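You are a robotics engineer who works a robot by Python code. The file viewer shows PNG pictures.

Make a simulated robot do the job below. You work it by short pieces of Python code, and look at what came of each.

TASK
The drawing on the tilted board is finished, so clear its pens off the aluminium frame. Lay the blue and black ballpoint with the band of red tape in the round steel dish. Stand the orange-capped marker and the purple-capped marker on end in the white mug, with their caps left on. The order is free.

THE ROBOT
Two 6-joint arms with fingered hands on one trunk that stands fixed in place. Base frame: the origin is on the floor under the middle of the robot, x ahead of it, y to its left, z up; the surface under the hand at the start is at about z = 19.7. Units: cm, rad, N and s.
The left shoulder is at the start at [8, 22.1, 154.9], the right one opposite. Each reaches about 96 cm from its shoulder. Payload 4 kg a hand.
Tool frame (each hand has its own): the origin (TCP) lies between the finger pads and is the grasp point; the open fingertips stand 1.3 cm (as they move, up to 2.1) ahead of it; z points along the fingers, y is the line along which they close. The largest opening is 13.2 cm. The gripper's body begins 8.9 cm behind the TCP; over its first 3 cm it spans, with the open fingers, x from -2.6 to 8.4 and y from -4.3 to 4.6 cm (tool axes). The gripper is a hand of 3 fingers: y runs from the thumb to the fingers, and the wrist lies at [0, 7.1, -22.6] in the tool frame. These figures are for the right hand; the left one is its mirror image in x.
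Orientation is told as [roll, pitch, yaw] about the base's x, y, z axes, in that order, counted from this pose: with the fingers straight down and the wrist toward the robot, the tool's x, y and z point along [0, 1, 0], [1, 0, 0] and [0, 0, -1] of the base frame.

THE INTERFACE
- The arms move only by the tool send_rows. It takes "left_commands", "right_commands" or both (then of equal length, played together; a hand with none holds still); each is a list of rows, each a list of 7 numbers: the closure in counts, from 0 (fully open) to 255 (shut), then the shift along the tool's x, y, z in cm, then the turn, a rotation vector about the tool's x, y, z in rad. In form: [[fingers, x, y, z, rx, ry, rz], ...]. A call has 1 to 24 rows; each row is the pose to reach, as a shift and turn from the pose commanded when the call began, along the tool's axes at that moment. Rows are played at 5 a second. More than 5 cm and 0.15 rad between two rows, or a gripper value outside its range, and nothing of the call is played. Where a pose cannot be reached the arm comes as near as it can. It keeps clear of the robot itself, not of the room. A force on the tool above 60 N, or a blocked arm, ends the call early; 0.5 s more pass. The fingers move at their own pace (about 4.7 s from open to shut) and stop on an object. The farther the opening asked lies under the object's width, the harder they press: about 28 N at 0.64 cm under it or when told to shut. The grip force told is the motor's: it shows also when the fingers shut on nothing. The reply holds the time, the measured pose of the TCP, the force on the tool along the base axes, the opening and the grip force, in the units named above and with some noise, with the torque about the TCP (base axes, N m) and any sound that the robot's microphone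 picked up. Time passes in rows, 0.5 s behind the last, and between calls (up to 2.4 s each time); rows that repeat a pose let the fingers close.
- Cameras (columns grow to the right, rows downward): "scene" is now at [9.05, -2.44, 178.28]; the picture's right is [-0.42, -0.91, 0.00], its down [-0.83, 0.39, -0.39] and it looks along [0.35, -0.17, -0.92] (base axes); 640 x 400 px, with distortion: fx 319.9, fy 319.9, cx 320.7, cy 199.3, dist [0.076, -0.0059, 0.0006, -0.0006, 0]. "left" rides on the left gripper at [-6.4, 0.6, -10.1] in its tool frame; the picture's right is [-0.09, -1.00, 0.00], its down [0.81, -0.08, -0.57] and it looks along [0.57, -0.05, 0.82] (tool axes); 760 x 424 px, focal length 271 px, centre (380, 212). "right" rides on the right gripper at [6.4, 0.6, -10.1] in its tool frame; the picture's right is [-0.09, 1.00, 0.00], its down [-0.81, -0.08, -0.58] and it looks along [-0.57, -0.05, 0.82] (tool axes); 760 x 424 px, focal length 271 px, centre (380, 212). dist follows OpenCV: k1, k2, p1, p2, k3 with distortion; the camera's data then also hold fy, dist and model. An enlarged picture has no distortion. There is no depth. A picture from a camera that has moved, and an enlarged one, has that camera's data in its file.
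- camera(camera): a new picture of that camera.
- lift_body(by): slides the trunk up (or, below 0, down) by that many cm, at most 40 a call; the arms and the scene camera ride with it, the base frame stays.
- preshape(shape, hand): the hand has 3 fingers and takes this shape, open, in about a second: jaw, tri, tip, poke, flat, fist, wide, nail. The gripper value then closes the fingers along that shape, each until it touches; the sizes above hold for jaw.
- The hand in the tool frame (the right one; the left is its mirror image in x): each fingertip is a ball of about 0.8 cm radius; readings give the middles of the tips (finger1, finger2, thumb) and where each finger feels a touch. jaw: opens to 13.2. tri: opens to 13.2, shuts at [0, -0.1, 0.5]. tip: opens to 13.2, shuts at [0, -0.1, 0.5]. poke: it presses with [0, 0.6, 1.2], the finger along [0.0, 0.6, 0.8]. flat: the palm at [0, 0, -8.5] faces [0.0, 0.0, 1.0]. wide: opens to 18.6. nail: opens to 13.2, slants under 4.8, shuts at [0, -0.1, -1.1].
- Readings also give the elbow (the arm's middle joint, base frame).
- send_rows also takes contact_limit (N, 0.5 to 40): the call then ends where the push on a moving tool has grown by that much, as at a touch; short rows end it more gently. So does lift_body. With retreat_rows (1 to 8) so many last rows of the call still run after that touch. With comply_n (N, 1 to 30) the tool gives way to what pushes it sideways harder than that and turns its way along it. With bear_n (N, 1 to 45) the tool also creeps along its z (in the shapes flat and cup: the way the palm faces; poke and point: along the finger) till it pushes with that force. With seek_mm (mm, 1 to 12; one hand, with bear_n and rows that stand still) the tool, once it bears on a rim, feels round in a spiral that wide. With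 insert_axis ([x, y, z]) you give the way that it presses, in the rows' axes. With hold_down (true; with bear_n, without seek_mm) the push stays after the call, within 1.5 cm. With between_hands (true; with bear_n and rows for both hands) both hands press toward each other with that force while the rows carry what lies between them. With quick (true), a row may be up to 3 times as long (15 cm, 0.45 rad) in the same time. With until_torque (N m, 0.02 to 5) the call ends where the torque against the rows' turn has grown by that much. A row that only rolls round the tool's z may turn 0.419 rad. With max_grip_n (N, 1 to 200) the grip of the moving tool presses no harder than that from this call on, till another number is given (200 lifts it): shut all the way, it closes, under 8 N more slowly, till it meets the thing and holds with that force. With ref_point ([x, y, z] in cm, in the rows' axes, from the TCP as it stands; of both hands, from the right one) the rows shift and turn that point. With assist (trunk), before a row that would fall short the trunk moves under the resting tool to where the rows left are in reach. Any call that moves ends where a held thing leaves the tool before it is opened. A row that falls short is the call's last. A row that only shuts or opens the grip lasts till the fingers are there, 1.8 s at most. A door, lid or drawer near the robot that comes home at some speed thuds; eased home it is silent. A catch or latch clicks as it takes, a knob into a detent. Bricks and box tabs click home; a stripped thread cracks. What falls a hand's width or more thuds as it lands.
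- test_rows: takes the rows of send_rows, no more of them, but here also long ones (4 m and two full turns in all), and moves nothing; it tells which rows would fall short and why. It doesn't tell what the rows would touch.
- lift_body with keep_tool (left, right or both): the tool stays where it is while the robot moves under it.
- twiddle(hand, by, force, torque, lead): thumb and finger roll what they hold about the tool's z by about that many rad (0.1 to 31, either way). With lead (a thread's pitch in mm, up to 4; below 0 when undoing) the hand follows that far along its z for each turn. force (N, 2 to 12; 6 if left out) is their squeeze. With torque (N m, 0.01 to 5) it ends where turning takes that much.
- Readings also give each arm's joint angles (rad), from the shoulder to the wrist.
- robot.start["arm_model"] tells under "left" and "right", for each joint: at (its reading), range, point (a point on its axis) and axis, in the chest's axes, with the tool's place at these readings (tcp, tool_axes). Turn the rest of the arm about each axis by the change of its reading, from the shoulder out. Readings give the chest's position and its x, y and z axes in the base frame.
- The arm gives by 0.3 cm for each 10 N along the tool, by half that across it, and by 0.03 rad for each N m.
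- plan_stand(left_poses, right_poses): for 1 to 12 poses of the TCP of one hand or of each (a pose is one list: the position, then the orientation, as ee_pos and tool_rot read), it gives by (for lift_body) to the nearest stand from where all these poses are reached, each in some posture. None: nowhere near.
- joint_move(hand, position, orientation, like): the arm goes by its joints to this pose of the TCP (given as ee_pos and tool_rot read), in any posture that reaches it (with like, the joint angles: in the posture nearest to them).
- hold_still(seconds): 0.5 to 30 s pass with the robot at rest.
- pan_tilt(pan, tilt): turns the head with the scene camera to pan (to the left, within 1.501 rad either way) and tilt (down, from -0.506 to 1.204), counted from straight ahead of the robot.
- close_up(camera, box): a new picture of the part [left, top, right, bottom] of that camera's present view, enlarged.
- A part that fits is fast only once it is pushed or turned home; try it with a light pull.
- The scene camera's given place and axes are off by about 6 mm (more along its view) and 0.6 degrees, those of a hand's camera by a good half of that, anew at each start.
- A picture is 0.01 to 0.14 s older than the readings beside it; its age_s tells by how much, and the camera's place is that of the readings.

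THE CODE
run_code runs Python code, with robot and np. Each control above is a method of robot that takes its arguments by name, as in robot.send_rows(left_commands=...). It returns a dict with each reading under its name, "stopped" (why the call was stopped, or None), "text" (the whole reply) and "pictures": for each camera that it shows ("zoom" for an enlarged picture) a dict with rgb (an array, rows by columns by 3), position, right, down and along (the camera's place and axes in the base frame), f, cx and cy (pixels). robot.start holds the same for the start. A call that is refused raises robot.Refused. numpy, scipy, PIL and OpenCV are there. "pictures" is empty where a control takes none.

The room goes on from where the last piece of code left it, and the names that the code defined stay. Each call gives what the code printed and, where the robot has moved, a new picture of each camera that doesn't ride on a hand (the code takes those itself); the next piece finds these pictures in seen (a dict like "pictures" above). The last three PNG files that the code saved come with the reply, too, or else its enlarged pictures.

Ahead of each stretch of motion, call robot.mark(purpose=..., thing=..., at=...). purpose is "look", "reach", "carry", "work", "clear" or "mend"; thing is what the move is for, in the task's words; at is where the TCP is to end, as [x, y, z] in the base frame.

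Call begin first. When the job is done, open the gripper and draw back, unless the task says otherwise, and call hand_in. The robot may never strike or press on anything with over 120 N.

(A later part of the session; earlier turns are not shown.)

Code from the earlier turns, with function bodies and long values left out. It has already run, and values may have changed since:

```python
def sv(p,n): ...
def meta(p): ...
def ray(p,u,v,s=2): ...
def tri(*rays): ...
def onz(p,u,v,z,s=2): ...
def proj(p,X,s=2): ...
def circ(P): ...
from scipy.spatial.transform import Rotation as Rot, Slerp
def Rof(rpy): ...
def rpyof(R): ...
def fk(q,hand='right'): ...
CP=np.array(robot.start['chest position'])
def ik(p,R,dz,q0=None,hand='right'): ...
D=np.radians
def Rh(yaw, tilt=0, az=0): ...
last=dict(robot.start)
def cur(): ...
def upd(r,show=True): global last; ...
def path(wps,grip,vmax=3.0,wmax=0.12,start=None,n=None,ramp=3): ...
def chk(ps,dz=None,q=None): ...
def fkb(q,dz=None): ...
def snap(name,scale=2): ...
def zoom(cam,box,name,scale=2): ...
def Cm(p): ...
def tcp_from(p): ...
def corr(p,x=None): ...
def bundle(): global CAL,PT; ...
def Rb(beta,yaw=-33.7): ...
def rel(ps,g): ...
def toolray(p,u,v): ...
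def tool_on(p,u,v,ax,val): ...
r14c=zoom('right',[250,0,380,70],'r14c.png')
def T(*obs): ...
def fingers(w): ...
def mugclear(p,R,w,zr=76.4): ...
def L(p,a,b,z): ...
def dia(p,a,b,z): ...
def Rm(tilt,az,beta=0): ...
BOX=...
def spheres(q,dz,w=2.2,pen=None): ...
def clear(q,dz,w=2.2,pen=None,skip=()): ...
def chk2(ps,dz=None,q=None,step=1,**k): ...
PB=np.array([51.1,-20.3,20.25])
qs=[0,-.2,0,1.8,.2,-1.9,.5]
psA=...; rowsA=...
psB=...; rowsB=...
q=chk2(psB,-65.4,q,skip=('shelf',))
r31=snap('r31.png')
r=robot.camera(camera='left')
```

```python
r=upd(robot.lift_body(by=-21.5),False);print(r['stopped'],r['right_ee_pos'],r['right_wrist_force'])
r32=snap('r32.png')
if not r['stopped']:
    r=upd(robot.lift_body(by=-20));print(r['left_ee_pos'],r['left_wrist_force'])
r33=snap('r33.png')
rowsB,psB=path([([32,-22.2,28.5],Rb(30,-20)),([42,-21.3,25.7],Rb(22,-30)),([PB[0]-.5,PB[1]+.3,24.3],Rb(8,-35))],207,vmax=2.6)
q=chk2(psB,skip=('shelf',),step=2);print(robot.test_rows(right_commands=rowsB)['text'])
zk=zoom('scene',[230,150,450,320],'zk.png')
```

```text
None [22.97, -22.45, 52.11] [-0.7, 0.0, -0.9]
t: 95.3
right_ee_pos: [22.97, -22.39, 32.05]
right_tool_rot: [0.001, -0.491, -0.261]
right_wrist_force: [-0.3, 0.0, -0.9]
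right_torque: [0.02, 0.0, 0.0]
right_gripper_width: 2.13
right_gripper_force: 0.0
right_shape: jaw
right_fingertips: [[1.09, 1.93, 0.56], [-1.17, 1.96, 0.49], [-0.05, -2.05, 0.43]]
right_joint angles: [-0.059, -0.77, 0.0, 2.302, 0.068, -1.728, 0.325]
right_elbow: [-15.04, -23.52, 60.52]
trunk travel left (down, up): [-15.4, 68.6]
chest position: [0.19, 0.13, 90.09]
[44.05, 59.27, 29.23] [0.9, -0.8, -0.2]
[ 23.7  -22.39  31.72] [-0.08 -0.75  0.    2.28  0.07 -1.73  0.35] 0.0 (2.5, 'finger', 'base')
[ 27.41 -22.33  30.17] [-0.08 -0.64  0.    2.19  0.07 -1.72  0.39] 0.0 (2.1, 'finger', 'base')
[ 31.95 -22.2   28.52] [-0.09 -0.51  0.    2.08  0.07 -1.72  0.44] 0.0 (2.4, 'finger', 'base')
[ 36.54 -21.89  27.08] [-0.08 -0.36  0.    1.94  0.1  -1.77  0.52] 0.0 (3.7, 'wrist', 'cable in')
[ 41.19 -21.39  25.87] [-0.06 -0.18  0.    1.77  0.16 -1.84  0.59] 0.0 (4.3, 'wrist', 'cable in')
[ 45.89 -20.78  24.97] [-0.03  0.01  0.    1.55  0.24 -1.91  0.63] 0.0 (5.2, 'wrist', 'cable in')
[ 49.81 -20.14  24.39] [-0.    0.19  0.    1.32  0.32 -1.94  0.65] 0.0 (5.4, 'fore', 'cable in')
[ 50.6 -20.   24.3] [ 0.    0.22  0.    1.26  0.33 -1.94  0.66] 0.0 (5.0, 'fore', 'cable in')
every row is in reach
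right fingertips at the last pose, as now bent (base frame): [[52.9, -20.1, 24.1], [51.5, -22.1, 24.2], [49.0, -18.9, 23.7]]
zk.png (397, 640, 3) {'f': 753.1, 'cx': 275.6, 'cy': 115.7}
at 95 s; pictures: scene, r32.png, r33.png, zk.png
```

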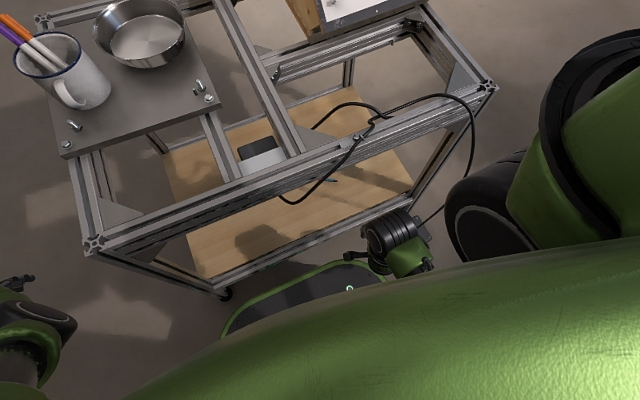

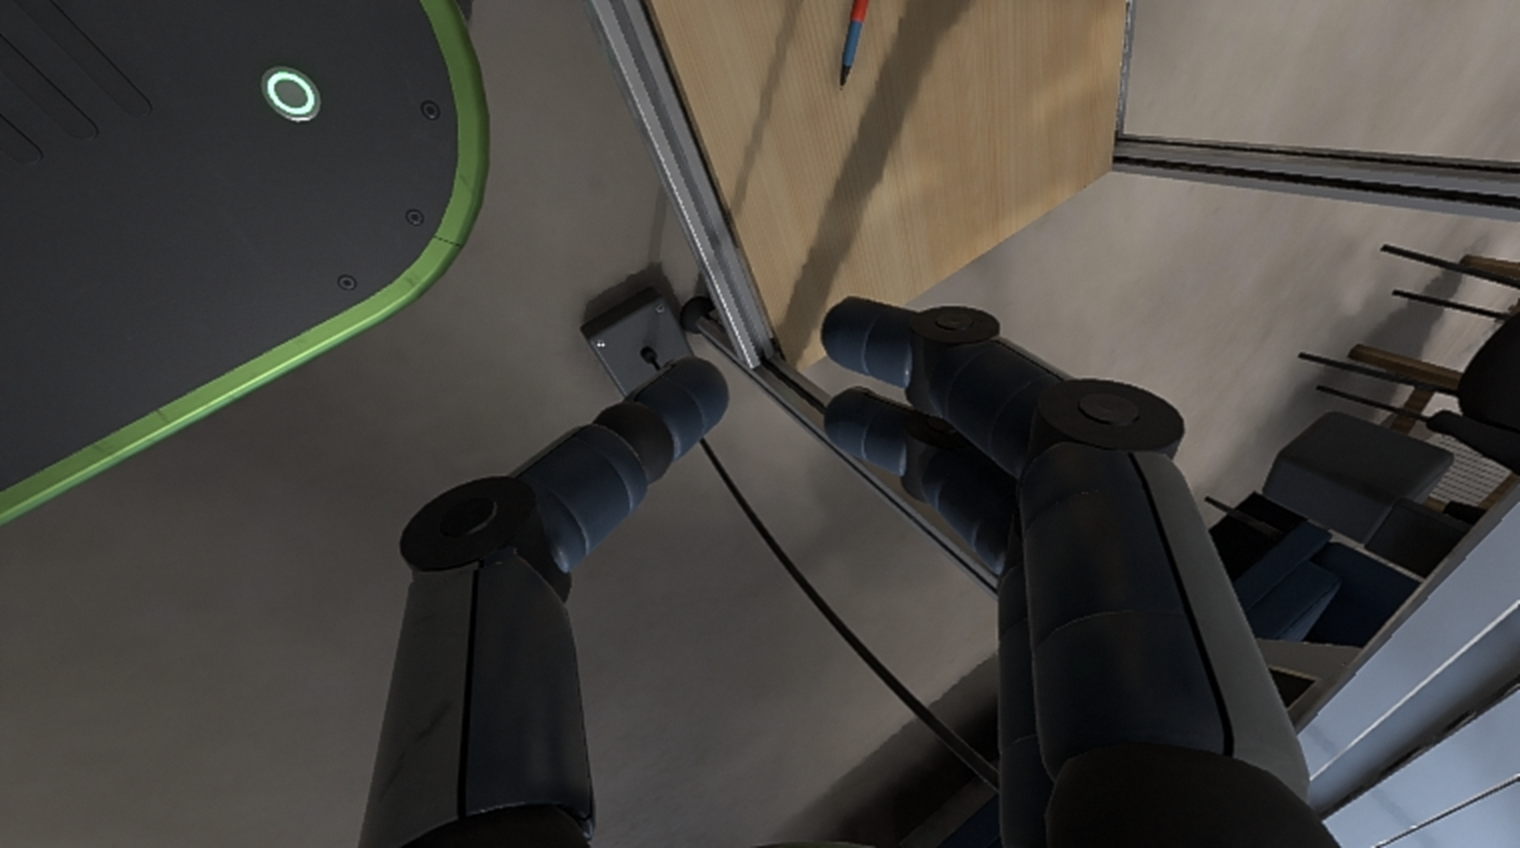

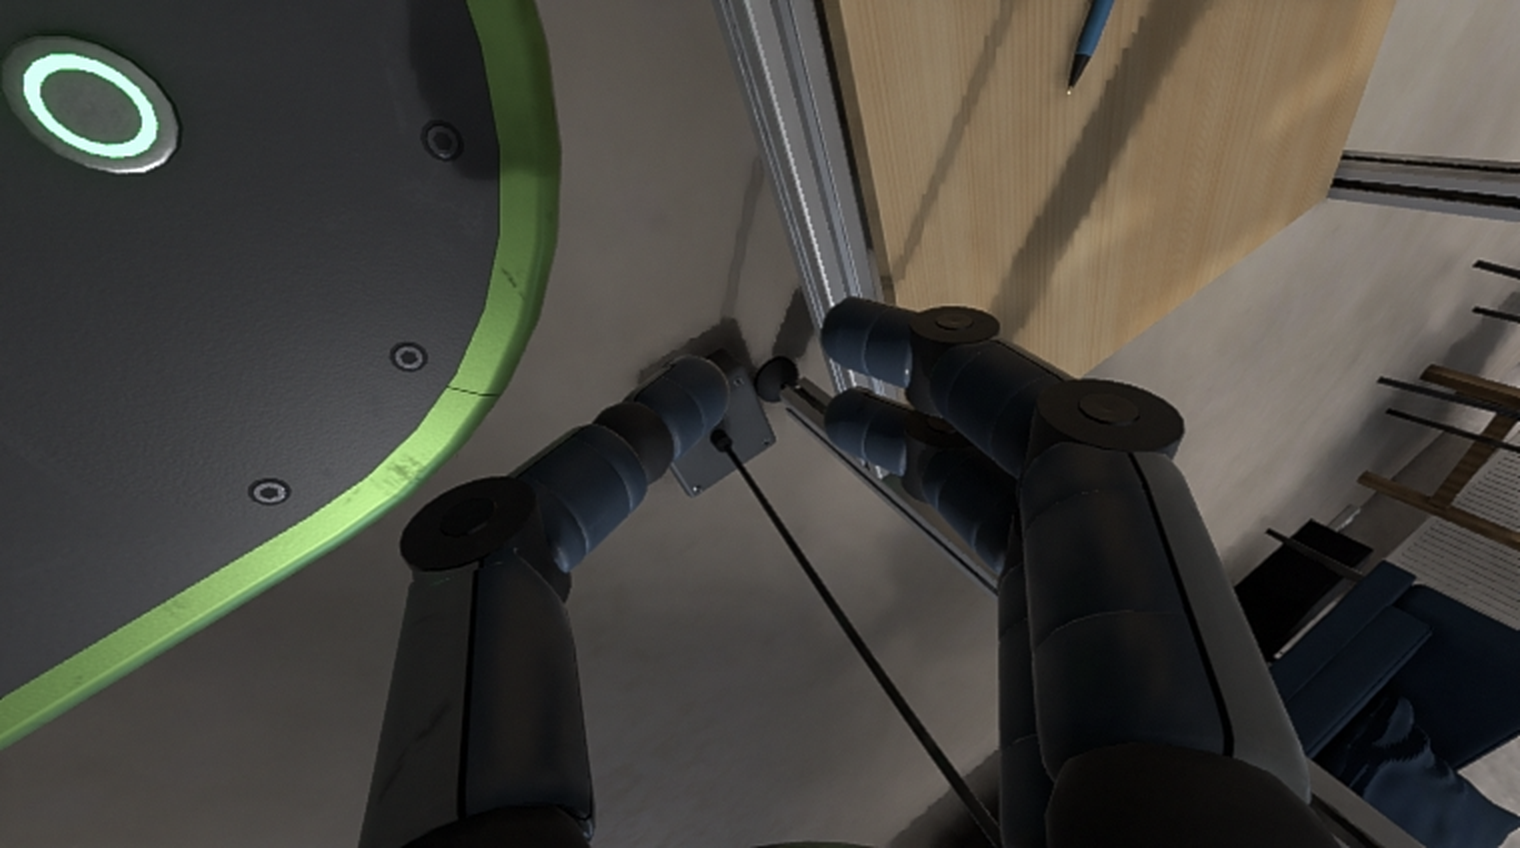

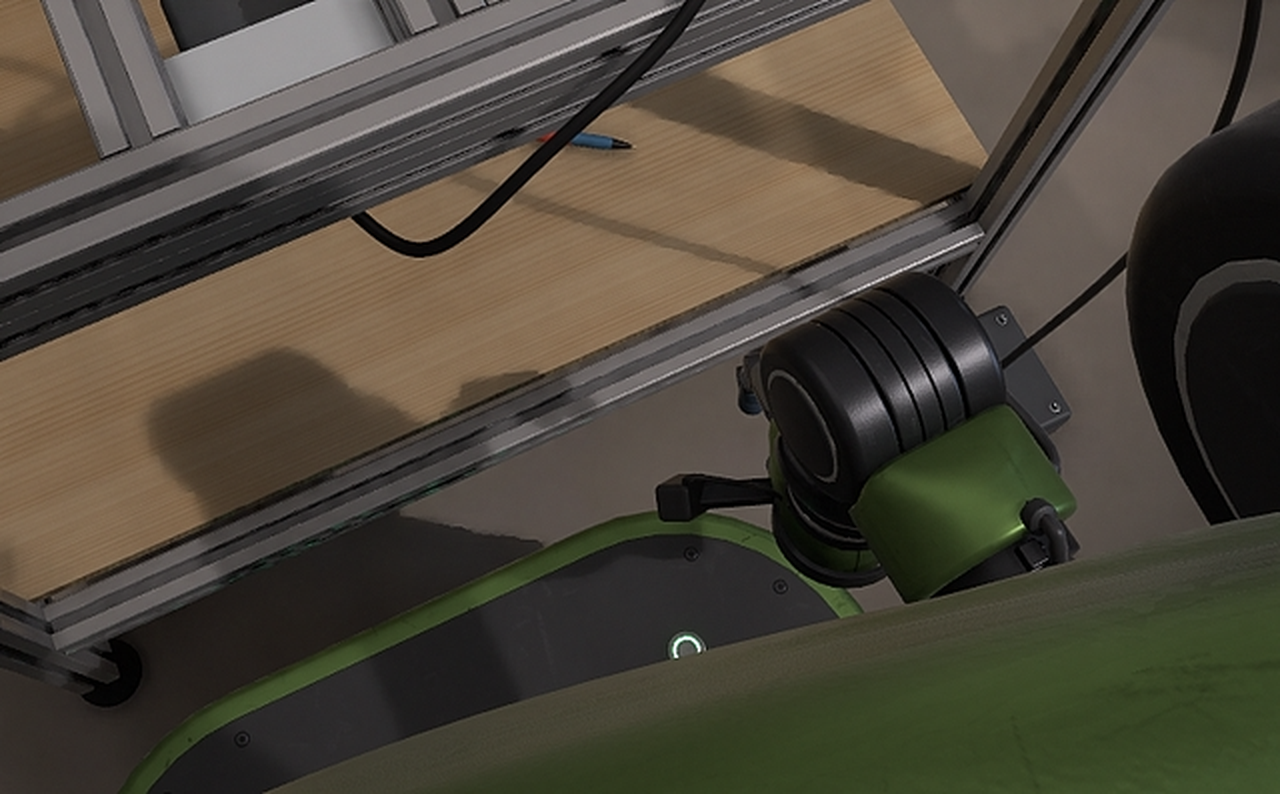

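```python
r33b=zoom('right',[340,0,570,170],'r33b.png')
print('tip',T((r33,1069,94),(r32,842,88),(r31,725,86),(r14c,845,276)))
```

```text
r33b.png (424, 760, 3) {'f': 676.0, 'cx': 192.9, 'cy': 528.8}
tip (array([ 47.22, -25.67,  20.34]), [0.18, 0.11, 0.23, 0.14])
at 95 s; pictures: r33b.png
```

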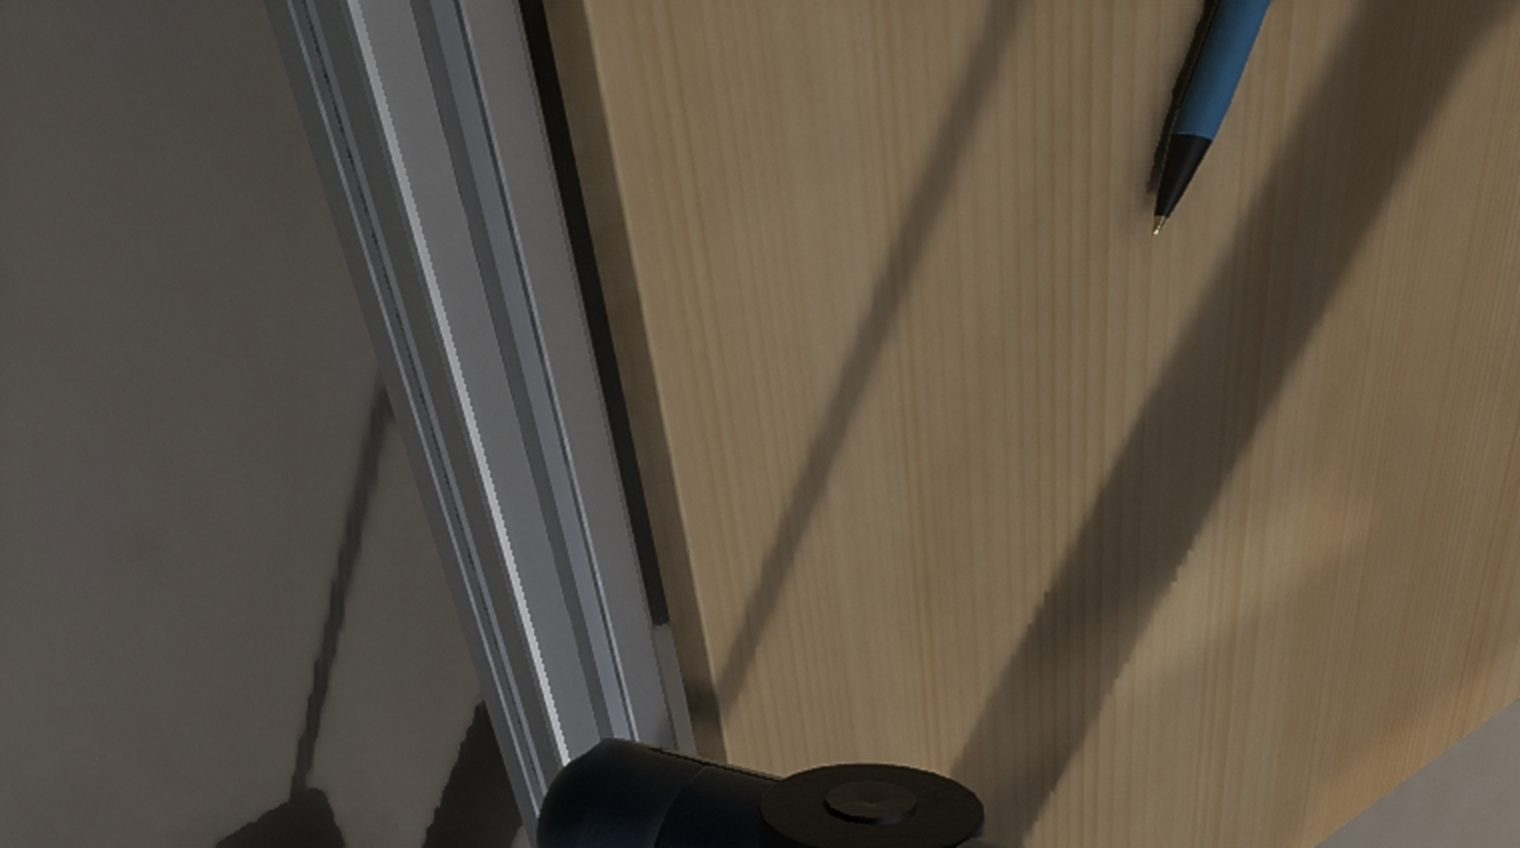

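```python
c33=corr(r33b)
E=[onz(c33,*uv,19.75) for uv in [(583,0),(650,350),(725,740)]];print('edge',E)
def onx(p,u,v,x):
    o,d=ray(p,u,v);return o+d*(x-o[0])/d[0]
print('face bottom',onx(c33,541,0,E[0][0]),onx(c33,668,620,E[1][0]))
print('rail',[[onz(c33,*uv,z) for uv in [(352,0),(518,0)]] for z in (18.3,18.6)])
print('pen',onz(c33,1156,235,20.25),onz(c33,1243,0,20.25))
upd(robot.send_rows(right_commands=rowsB))
r34=snap('r34.png');r34b=zoom('right',[290,10,490,290],'r34b.png');print(tcp_from(r34b)[0])
```

```text
edge [array([ 35.2 , -17.8 ,  19.75]), array([ 35.2 , -23.02,  19.75]), array([ 35.23, -31.23,  19.75])]
face bottom [ 35.2  -17.69  18.64] [ 35.2  -28.63  18.58]
rail [[array([ 32.15, -16.64,  18.3 ]), array([ 35.  , -17.59,  18.3 ])], [array([ 32.  , -16.62,  18.6 ]), array([ 34.81, -17.55,  18.6 ])]]
pen [ 47.32 -25.92  20.25] [ 49.46 -22.6   20.25]
t: 98.7
right_ee_pos: [50.72, -20.12, 24.36]
right_tool_rot: [0.003, -0.138, -0.606]
right_wrist_force: [0.8, -0.6, 0.4]
right_torque: [0.01, 0.02, 0.02]
right_gripper_width: 2.47
right_gripper_force: 0.0
right_shape: jaw
right_fingertips: [[1.25, 2.12, 0.6], [-1.22, 2.14, 0.44], [0.01, -2.18, 0.41]]
right_joint angles: [0.007, 0.223, 0.0, 1.265, 0.332, -1.944, 0.649]
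right_elbow: [20.07, -22.29, 54.33]
right joints allow a turn about the tool's z of: [2.269, -0.175]
trunk travel left (down, up): [-15.4, 68.6]
chest position: [0.25, 0.02, 90.18]
r34b.png (424, 760, 3) {'f': 410.5, 'cx': 364.9, 'cy': 305.9}
[ 50.73 -20.06  24.43]
at 99 s; pictures: scene, r34.png, r34b.png
```

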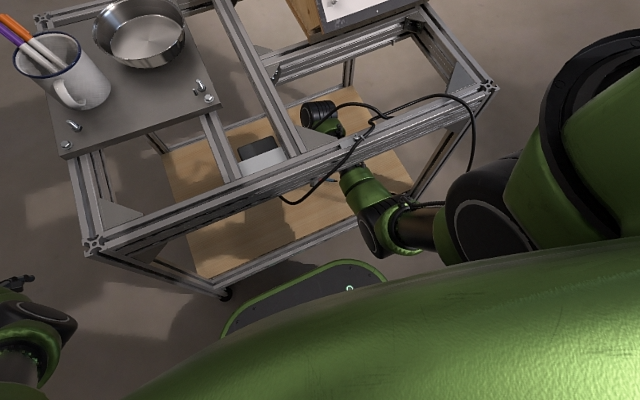

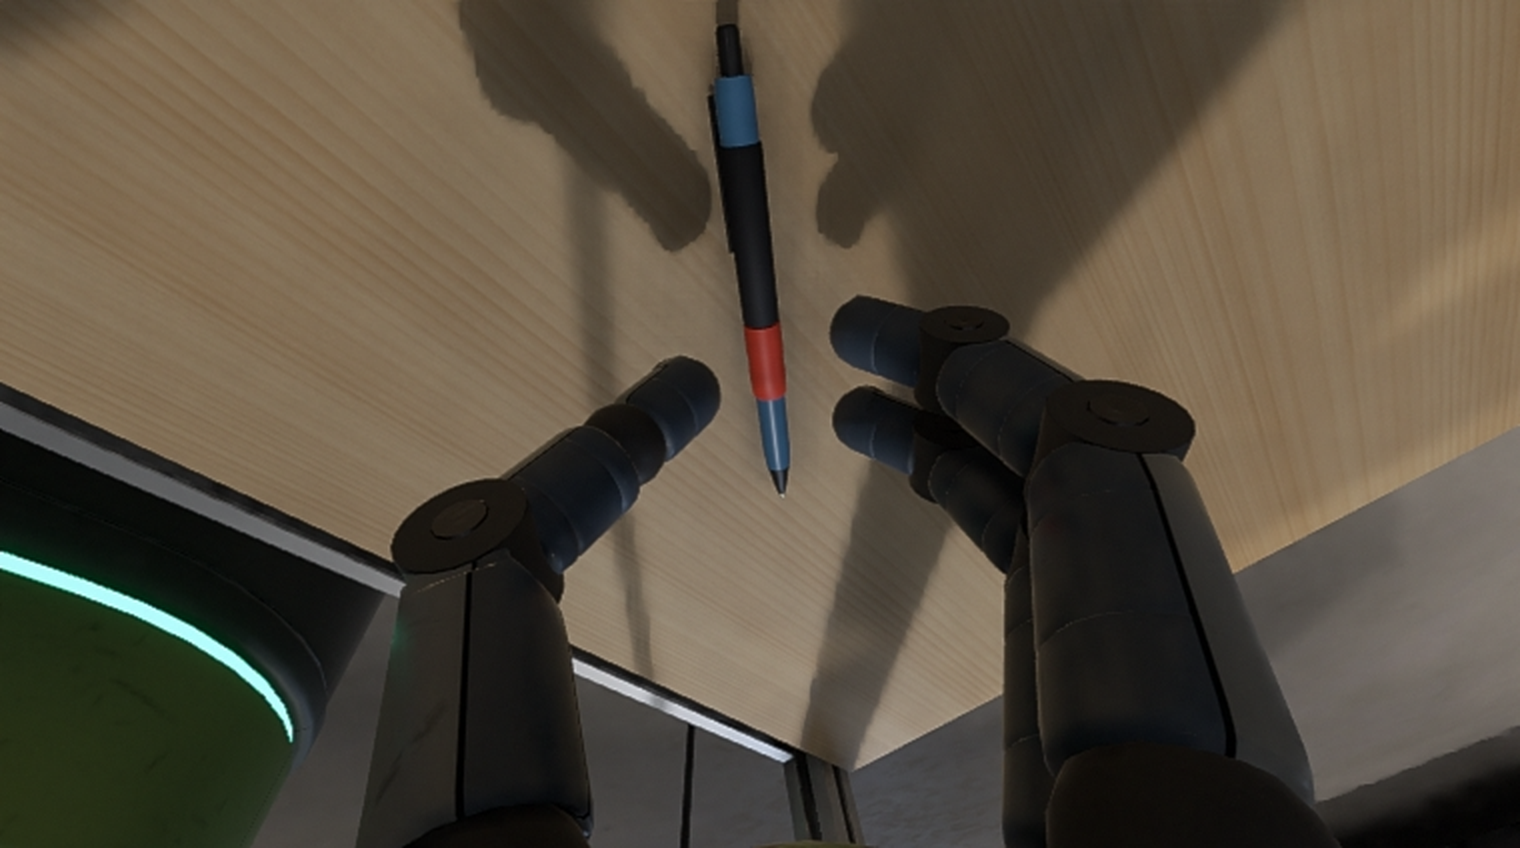

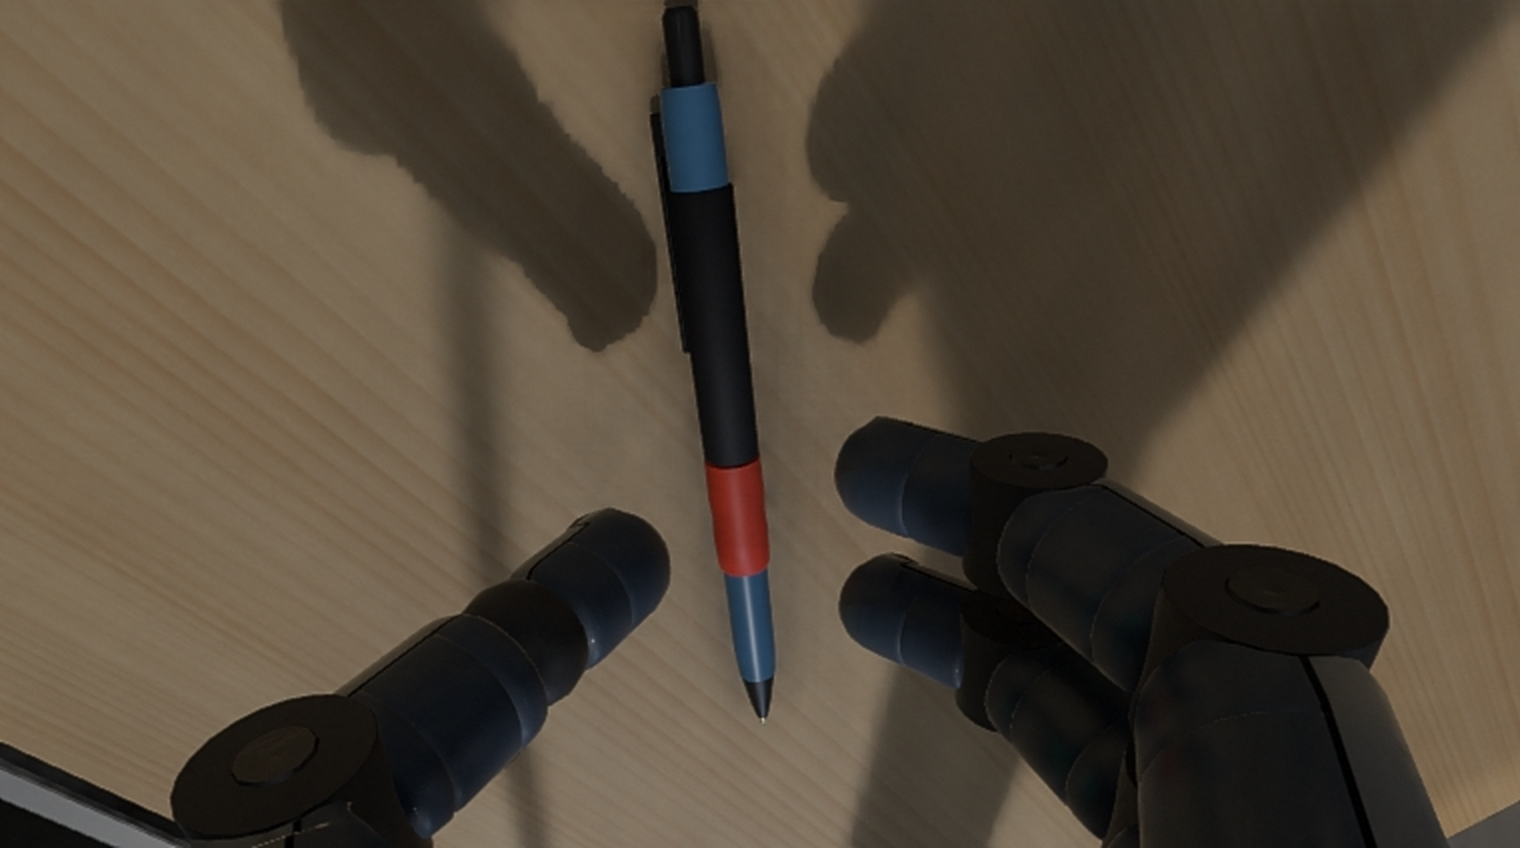

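```python
c34=corr(r34b)
for z in (20.1,20.3,20.5):
    Pt=onz(c34,763,722,z);Pe=onz(c34,680,6,z);Pr=onz(c34,733,461,z);print(z,Pt,Pe,Pr,np.linalg.norm(Pt-Pe).round(2),np.linalg.norm(Pt-Pr).round(2))
Pt=onz(c34,763,722,20.28);Pe=onz(c34,680,6,20.28);Pr=onz(c34,733,461,20.28)
u=(Pe-Pt)/np.linalg.norm(Pe-Pt);yaw=np.degrees(np.arctan2(u[1],u[0]))-90;Gp=Pr+0.55*u;print(yaw,Gp)
def sweep(p0,yaws,xs,dev=10):
    out=[];p=np.array(p0,float)
    for yw,x in zip(yaws,xs):
        h=D(max(0,-yw-dev));p=p+[x-p[0],(p[0]-x)*np.tan(h),0];out.append((p.copy(),Rb(1,yw)))
    return out
w1=sweep([Gp[0],Gp[1],21.25],[yaw,yaw,-30,-26,-20,-12,-5,0],[49,47,45,43,41,39,37.5,36])
for dz in (-64.7,-60.5): print(dz);chk2(w1,dz,skip=('shelf',))
chk2([(w1[-1][0]+[0,0,-.4],Rb(22,0))],-60.5,skip=('shelf',))
```

```text
20.1 [ 47.05 -26.01  20.1 ] [ 54.85 -14.5   20.1 ] [ 50.88 -20.37  20.1 ] 13.9 6.81
20.3 [ 47.14 -25.84  20.3 ] [ 54.83 -14.5   20.3 ] [ 50.91 -20.29  20.3 ] 13.71 6.71
20.5 [ 47.23 -25.68  20.5 ] [ 54.81 -14.49  20.5 ] [ 50.95 -20.2   20.5 ] 13.52 6.62
-34.14174884649176 [ 51.22 -19.84  20.28]
-64.7
[ 49.   -18.85  21.25] [ 0.01  0.28  0.    1.07  0.38 -1.92  0.61] 0.0 (4.9, 'elbow', 'cable in')
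[ 47.   -17.95  21.25] [-0.01  0.21  0.    1.16  0.39 -1.93  0.64] 0.0 (6.7, 'fore', 'cable in')
[ 45.   -17.22  21.25] [-0.04  0.16  0.    1.23  0.37 -1.97  0.6 ] 0.0 (7.5, 'fore', 'cable in')
[ 43.   -16.65  21.25] [-0.06  0.11  0.    1.29  0.35 -1.99  0.56] 0.0 (8.0, 'fore', 'cable in')
[ 41.   -16.3   21.25] [-0.09  0.06  0.    1.34  0.3  -2.01  0.49] 0.54 (8.8, 'fore', 'cable in')
[ 39.   -16.23  21.25] [-0.13  0.01  0.    1.39  0.23 -2.01  0.37] 1.44 (6.9, 'finger', 'base')
[ 37.5  -16.23  21.25] [-0.15 -0.03  0.    1.42  0.17 -2.01  0.27] 1.99 (5.3, 'finger', 'base')
[ 36.   -16.23  21.25] [-0.18 -0.07  0.    1.46  0.12 -2.01  0.2 ] 2.28 (3.8, 'finger', 'base')
-60.5
[ 49.   -18.85  21.25] [ 0.01  0.34  0.    0.84  0.36 -1.76  0.55] 0.0 (0.4, 'elbow', 'near rail')
[ 47.   -17.95  21.25] [-0.01  0.27  0.    0.95  0.38 -1.79  0.58] 0.0 (3.0, 'elbow', 'near rail')
[ 45.   -17.22  21.25] [-0.04  0.21  0.    1.03  0.35 -1.83  0.55] 0.0 (4.5, 'fore', 'cable in')
[ 43.   -16.65  21.25] [-0.06  0.16  0.    1.11  0.33 -1.86  0.51] 0.0 (5.6, 'fore', 'cable in')
[ 41.   -16.3   21.25] [-0.09  0.11  0.    1.17  0.29 -1.9   0.44] 0.0 (6.3, 'fore', 'cable in')
[ 39.   -16.23  21.25] [-0.12  0.06  0.    1.23  0.22 -1.93  0.34] 0.0 (6.9, 'finger', 'base')
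[ 37.5  -16.23  21.25] [-0.15  0.02  0.    1.27  0.16 -1.96  0.24] 0.0 (5.5, 'finger', 'base')
[ 36.   -16.23  21.25] [-0.17 -0.02  0.    1.31  0.11 -1.97  0.17] 0.0 (4.1, 'finger', 'base')
[ 36.   -16.23  20.85] [-0.22 -0.24  0.    1.55  0.07 -1.61  0.21] 0.0 (2.2, 'finger', 'base')
at 99 s; pictures: none, as the robot has not moved
```

```python
Rg=Rb(1,yaw)
rows,ps=path([([Gp[0],Gp[1],22.7],Rb(3,yaw)),([Gp[0],Gp[1],21.75],Rg)],212,vmax=.5,wmax=.03,ramp=2)
ps=ps+[(np.array([Gp[0],Gp[1],z]),Rg) for z in np.arange(21.62,20.7,-.11)]
rows=rel(ps,212);print(len(rows))
t=robot.test_rows(right_commands=rows)['text'];print(t)
if 'every row' in t: upd(robot.send_rows(right_commands=rows,contact_limit=2.5))
r35b=zoom('right',[290,40,490,310],'r35b.png');print(tcp_from(r35b)[0])
```

```text
16
every row is in reach
right fingertips at the last pose, as now bent (base frame): [[53.5, -19.9, 20.2], [52.2, -21.9, 20.3], [49.3, -18.5, 20.3]]
t: 101.9
right_ee_pos: [51.18, -19.75, 21.25]
right_tool_rot: [-0.003, -0.013, -0.599]
right_wrist_force: [-0.8, -0.1, 2.0]
right_torque: [0.01, 0.05, 0.0]
right_gripper_width: 2.22
right_gripper_force: 0.0
right_shape: jaw
right_fingertips: [[1.2, 1.83, 0.62], [-1.2, 1.9, 0.51], [0.01, -2.05, 0.39]]
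right_touch: [-, -, [0.11, -2.16, 1.49]]
right_joint angles: [0.03, 0.353, 0.0, 0.963, 0.367, -1.897, 0.581]
right_elbow: [24.68, -22.63, 56.18]
right joints allow a turn about the tool's z of: [2.269, -3.665]
trunk travel left (down, up): [-15.4, 68.6]
chest position: [0.26, 0.02, 90.18]
stopped in row 14 (right hand): the force on the tool changed by as much as was asked; the commanded pose now lies on the row's line, as far along as the tool got
r35b.png (424, 760, 3) {'f': 425.7, 'cx': 364.3, 'cy': 270.1}
[ 51.18 -19.69  21.29]
at 102 s; pictures: scene, r35b.png
```

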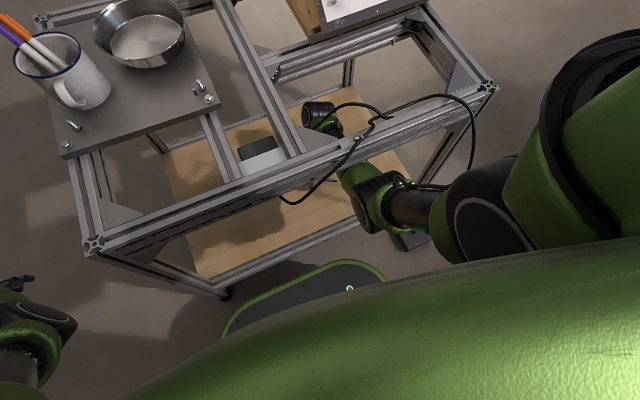

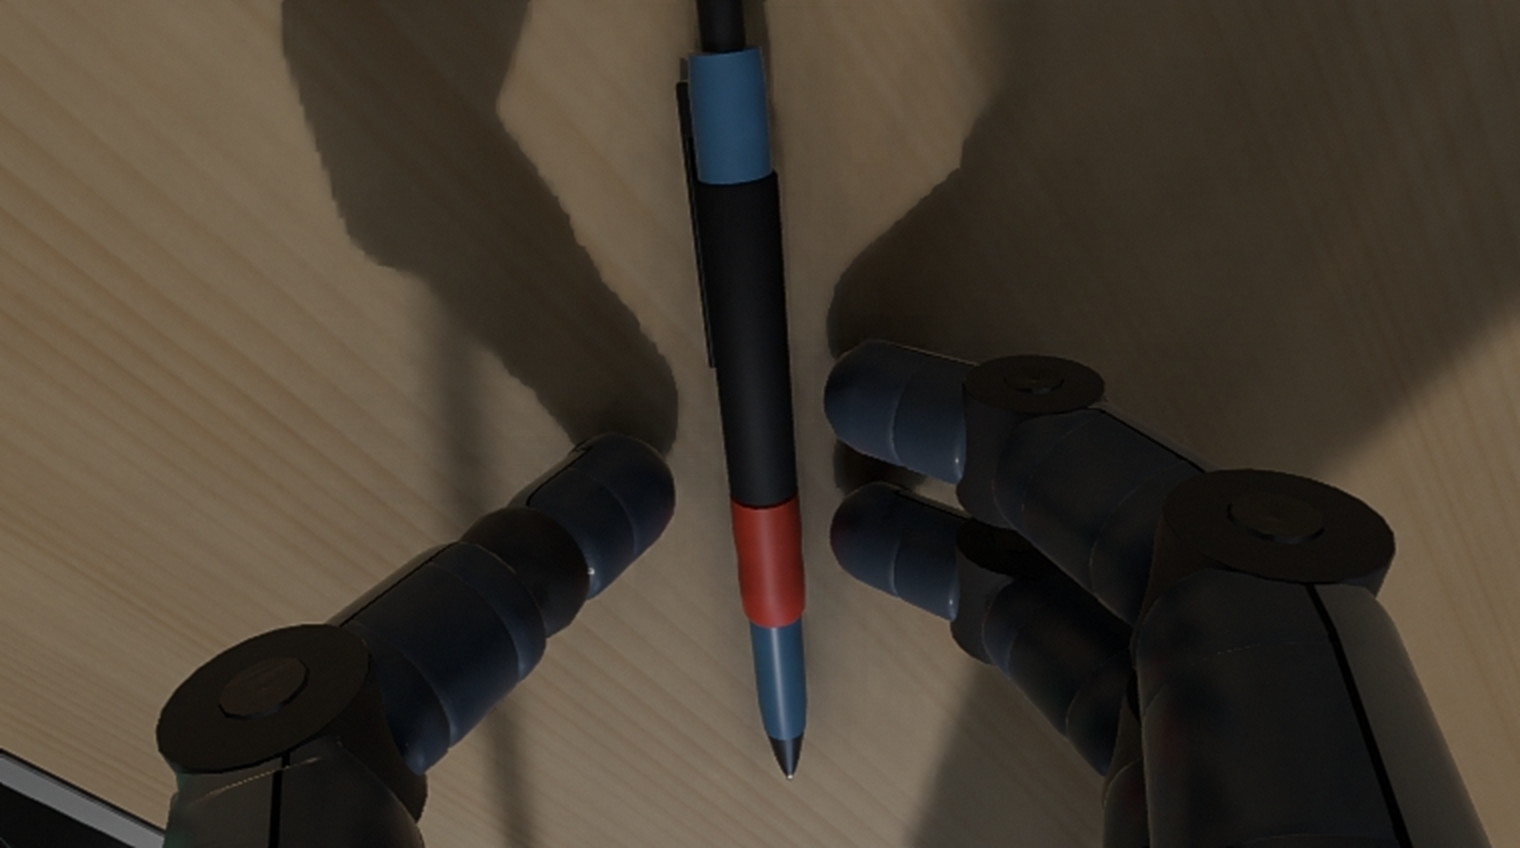

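```python
robot.mark(purpose='mend',thing='blue and black ballpoint with the band of red tape',at=[35.8,-20,21])
upd(robot.send_rows(right_commands=[[255,0,0.15,0,0,0,0]]*2,max_grip_n=3,bear_n=2))
p,R=cur()
rows,ps=path([([45,-19.6,p[2]],R)],255,vmax=.9,ramp=3)
t=robot.test_rows(right_commands=rows)['text'];print(t)
if 'every row' in t: upd(robot.send_rows(right_commands=rows,bear_n=2))
r36b=zoom('right',[290,40,490,310],'r36b.png');print(tcp_from(r36b)[0])
```

```text
t: 102.9
right_ee_pos: [51.39, -19.71, 21.41]
right_tool_rot: [-0.003, -0.014, -0.598]
right_wrist_force: [0.2, 0.0, 2.0]
right_torque: [0.01, 0.02, 0.0]
right_gripper_width: 0.25
right_gripper_force: 3.4
right_shape: jaw
right_fingertips: [[1.23, 0.88, 0.62], [-1.24, 1.03, 0.6], [0.04, -1.27, 0.52]]
right_touch: [[1.11, 0.31, 0.8], [-1.19, 0.52, 0.81], [0.13, -0.76, 0.92]]
right_joint angles: [0.031, 0.356, 0.0, 0.962, 0.365, -1.897, 0.581]
right_elbow: [24.53, -22.62, 56.31]
right joints allow a turn about the tool's z of: [2.269, -3.665]
trunk travel left (down, up): [-15.4, 68.6]
chest position: [0.26, 0.02, 90.18]
every row is in reach
right fingertips at the last pose, as now bent (base frame): [[46.3, -19.2, 20.6], [45.2, -21.3, 20.6], [43.8, -18.9, 20.7]]
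t: 105.4
right_ee_pos: [44.97, -19.7, 21.15]
right_tool_rot: [-0.003, -0.016, -0.598]
right_wrist_force: [1.0, 0.3, 2.1]
right_torque: [-0.01, -0.03, 0.02]
right_gripper_width: 0.58
right_gripper_force: 2.6
right_shape: jaw
right_fingertips: [[1.22, 1.04, 0.54], [-1.16, 1.11, 0.51], [0.06, -1.23, 0.38]]
right_touch: [[1.07, 0.38, 0.76], [-1.19, 0.54, 0.69], [0.06, -0.48, 0.69]]
right_joint angles: [0.033, 0.152, 0.0, 1.244, 0.374, -1.97, 0.609]
right_elbow: [17.48, -22.19, 53.64]
right joints allow a turn about the tool's z of: [2.269, -0.175]
trunk travel left (down, up): [-15.4, 68.6]
chest position: [0.24, 0.02, 90.18]
r36b.png (424, 760, 3) {'f': 425.7, 'cx': 364.3, 'cy': 270.1}
[ 45.04 -19.58  21.2 ]
at 105 s; pictures: scene, r36b.png
```

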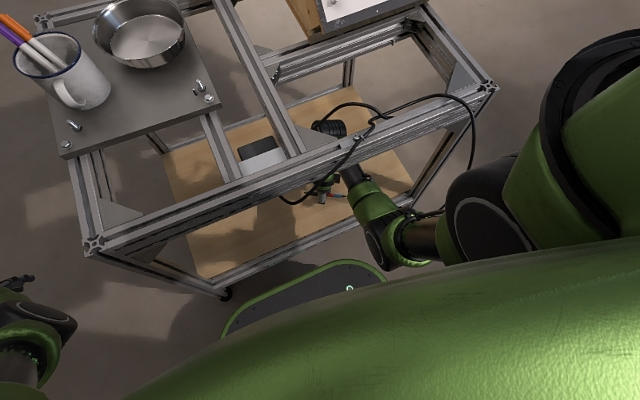

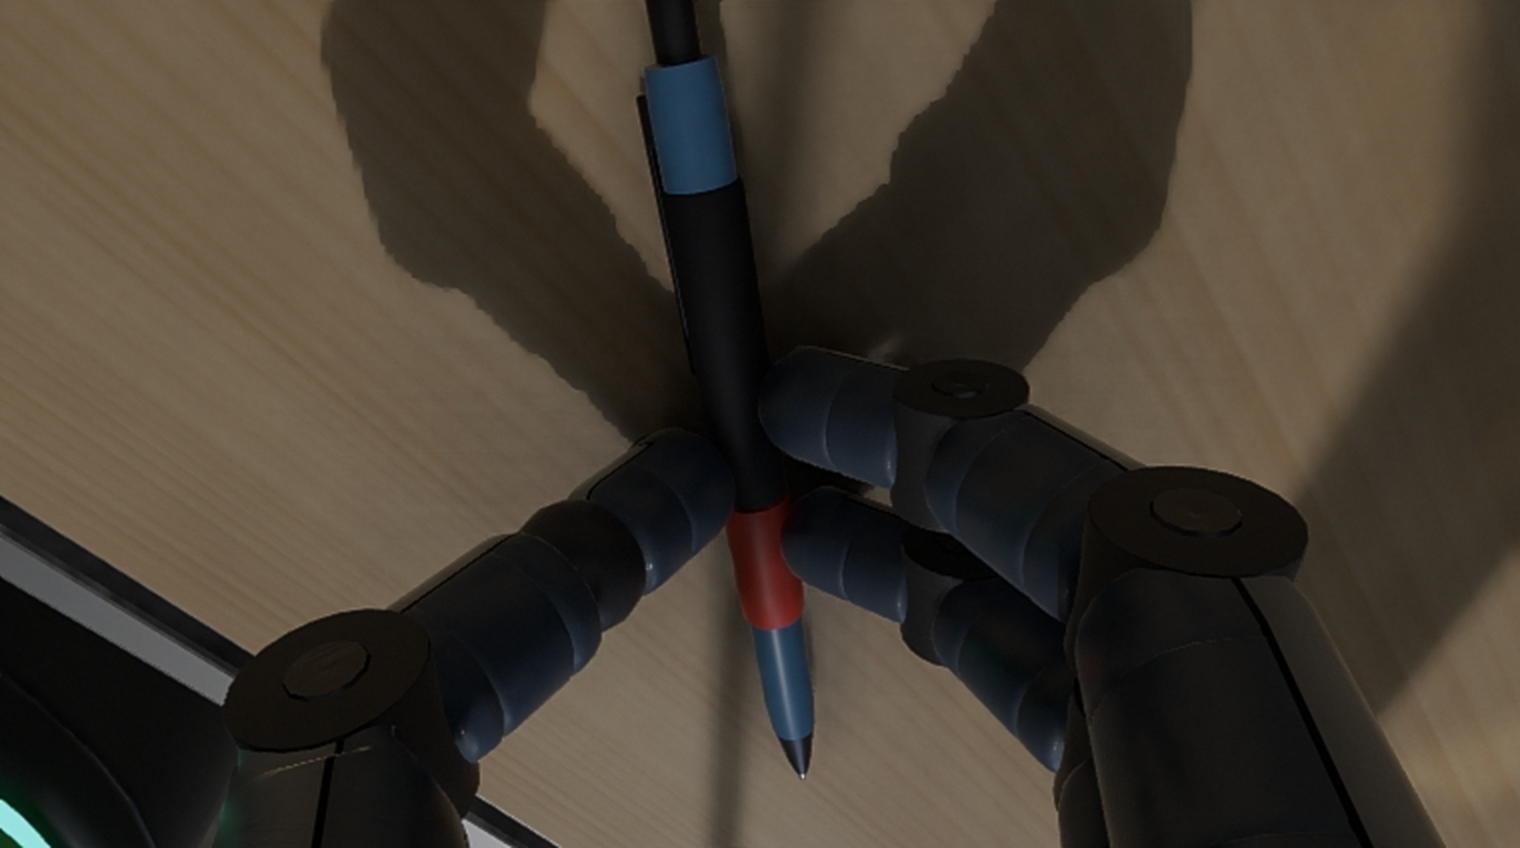

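```python
upd(robot.lift_body(by=6,keep_tool='right'))
p,R=cur()
rows,ps=path([([36.9,-20.3,p[2]],Rb(1,-2))],255,vmax=.9,wmax=.05,ramp=3)
chk2(ps,step=3,skip=('shelf',))
t=robot.test_rows(right_commands=rows)['text'];print(t)
if 'every row' in t and last['right_gripper_width']>0.2: upd(robot.send_rows(right_commands=rows,bear_n=2))
r37b=zoom('right',[290,40,490,310],'r37b.png');print(tcp_from(r37b)[0])
```

```text
t: 106.9
right_ee_pos: [44.82, -19.77, 21.19]
right_tool_rot: [-0.005, -0.014, -0.598]
right_wrist_force: [-0.5, -1.1, 3.7]
right_torque: [0.02, 0.01, 0.03]
right_gripper_width: 0.59
right_gripper_force: 2.4
right_shape: jaw
right_fingertips: [[1.22, 1.04, 0.54], [-1.16, 1.11, 0.51], [0.06, -1.23, 0.38]]
right_touch: [[1.08, 0.4, 0.79], [-1.14, 0.5, 0.71], [0.08, -0.67, 0.86]]
right_joint angles: [0.033, 0.23, 0.0, 0.949, 0.351, -1.77, 0.529]
right_elbow: [20.44, -22.6, 60.13]
trunk travel left (down, up): [-21.4, 62.6]
chest position: [0.32, 0.09, 96.17]
[ 44.6  -19.78  21.19] [ 0.03  0.23  0.    0.95  0.34 -1.77  0.52] 0.0 (3.3, 'elbow', 'near rail')
[ 42.84 -19.9   21.19] [ 0.02  0.18  0.    1.01  0.28 -1.82  0.42] 0.0 (4.5, 'fore', 'cable in')
[ 40.86 -20.04  21.19] [-0.    0.13  0.    1.08  0.2  -1.86  0.31] 0.0 (5.3, 'fore', 'cable in')
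[ 38.88 -20.17  21.19] [-0.02  0.07  0.    1.15  0.13 -1.89  0.19] 0.0 (6.3, 'fore', 'cable in')
[ 37.12 -20.29  21.19] [-0.04  0.03  0.    1.21  0.06 -1.91  0.09] 0.0 (6.3, 'finger', 'base')
[ 36.9  -20.3   21.19] [-0.04  0.02  0.    1.21  0.05 -1.91  0.08] 0.0 (6.1, 'finger', 'base')
every row is in reach
right fingertips at the last pose, as now bent (base frame): [[38.0, -19.0, 20.6], [38.1, -21.4, 20.6], [35.8, -20.1, 20.7]]
t: 110.1
right_ee_pos: [36.9, -20.13, 21.19]
right_tool_rot: [-0.003, -0.023, -0.038]
right_wrist_force: [0.5, -0.8, 1.8]
right_torque: [0.01, 0.01, -0.01]
right_gripper_width: 0.59
right_gripper_force: 3.4
right_shape: jaw
right_fingertips: [[1.22, 1.04, 0.54], [-1.16, 1.11, 0.51], [0.06, -1.23, 0.38]]
right_touch: [[1.09, 0.37, 0.81], [-1.18, 0.46, 0.67], [0.02, -0.49, 0.72]]
right_joint angles: [-0.047, 0.014, 0.0, 1.229, 0.054, -1.913, 0.086]
right_elbow: [12.31, -22.03, 58.75]
right joints allow a turn about the tool's z of: [2.793, -2.967]
trunk travel left (down, up): [-21.4, 62.6]
chest position: [0.31, 0.09, 96.15]
r37b.png (424, 760, 3) {'f': 425.7, 'cx': 364.3, 'cy': 270.1}
[ 37.05 -20.11  21.05]
at 110 s; pictures: scene, r37b.png
```

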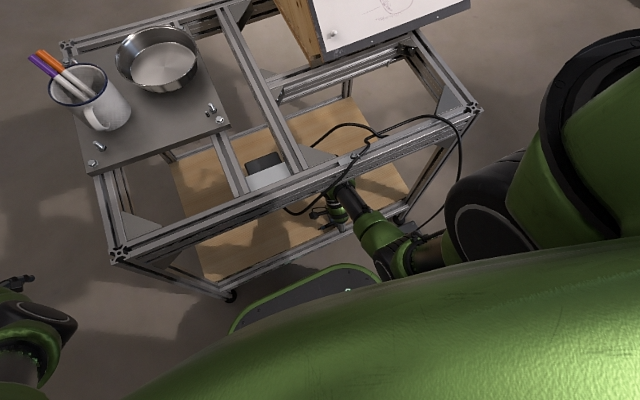

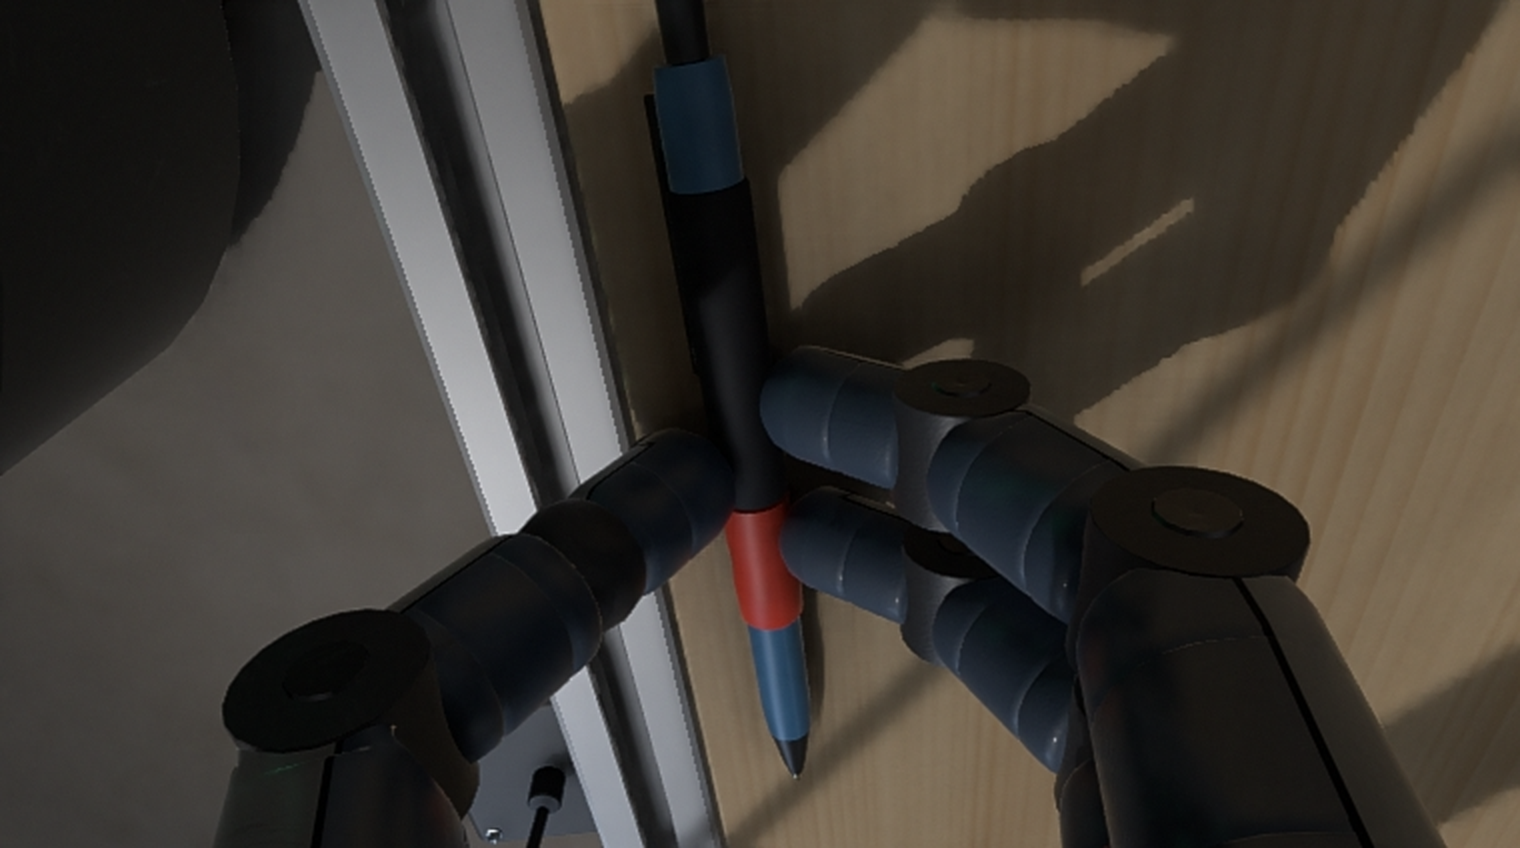

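```python
Pa=tool_on(r37b,690,62,2,.92);Pb=tool_on(r37b,797,776,2,.92);Ea=tool_on(r37b,540,0,2,1.45);Eb=tool_on(r37b,725,845,2,1.45)
print(Pa,Pb,Ea,Eb)
yp=np.interp(0,[Pb[0],Pa[0]],[Pb[1],Pa[1]]);ye=np.interp(0,[Eb[0],Ea[0]],[Eb[1],Ea[1]])
da=np.arctan2(Ea[1]-Eb[1],Ea[0]-Eb[0])-np.arctan2(Pa[1]-Pb[1],Pa[0]-Pb[0]);sh=ye+0.45-yp;print(yp,ye,da,sh)
rows=[[255,0,sh*f,0,0,0,0.7*da*f] for f in (.15,.4,.7,.9,1)]
upd(robot.send_rows(right_commands=rows))
r38b=zoom('right',[290,40,490,310],'r38b.png')
rows=[[230,0,0,-0.05,0,0,0]]*2+[[230,0,float(-0.40*np.sin(D(23)*f)*0),float(-0.05),0,0,0] for f in ()]
for f in (.08,.22,.4,.6,.78,.92,1):
    b=D(23)*f;Rx=Rot.from_euler('x',-b).as_matrix();pz=0.95-0.44*f**1.3
    t=np.array([0,yp,0.90])-Rx@np.array([0,yp,pz]);rows.append([230,0,float(t[1]),float(t[2]),-b,0,0])
    print((t+Rx@[0,1.45,1.5]).round(2),(t+Rx@[0,-1.55,.4]).round(2))
print(robot.test_rows(right_commands=rows)['text'])
```

```text
[ 5.41 -0.27  0.92] [-7.18  0.33  0.92] [ 6.15 -1.96  1.45] [-10.03  -1.4    1.45]
-0.013171753782916962 -1.745123578707652 0.013003384388119467 -1.281951824924735
t: 111.4
right_ee_pos: [35.85, -20.26, 21.07]
right_tool_rot: [0.0, -0.026, -0.047]
right_wrist_force: [1.2, -0.3, 3.1]
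right_torque: [-0.01, 0.0, 0.0]
right_gripper_width: 0.57
right_gripper_force: 2.8
right_shape: jaw
right_fingertips: [[1.22, 1.04, 0.54], [-1.16, 1.11, 0.51], [0.06, -1.23, 0.38]]
right_touch: [[1.17, 0.37, 0.72], [-1.22, 0.51, 0.74], [-0.04, -0.51, 0.71]]
right_joint angles: [-0.042, -0.023, 0.0, 1.269, 0.061, -1.911, 0.087]
right_elbow: [10.79, -21.93, 58.45]
right joints allow a turn about the tool's z of: [2.793, -2.967]
trunk travel left (down, up): [-21.4, 62.6]
chest position: [0.3, 0.1, 96.16]
r38b.png (424, 760, 3) {'f': 425.7, 'cx': 364.3, 'cy': 270.1}
[0.   1.47 1.42] [ 0.   -1.57  0.42]
[0.   1.5  1.38] [ 0.   -1.59  0.55]
[0.   1.54 1.34] [ 0.   -1.6   0.73]
[0.   1.59 1.31] [ 0.   -1.58  0.95]
[0.   1.65 1.28] [ 0.   -1.55  1.15]
[0.   1.69 1.25] [ 0.   -1.5   1.31]
[0.   1.72 1.24] [ 0.   -1.47  1.4 ]
every row is in reach
right fingertips at the last pose, as now bent (base frame): [[36.7, -19.0, 20.6], [36.7, -21.4, 20.6], [34.6, -20.1, 19.8]]
at 111 s; pictures: scene, r38b.png
```

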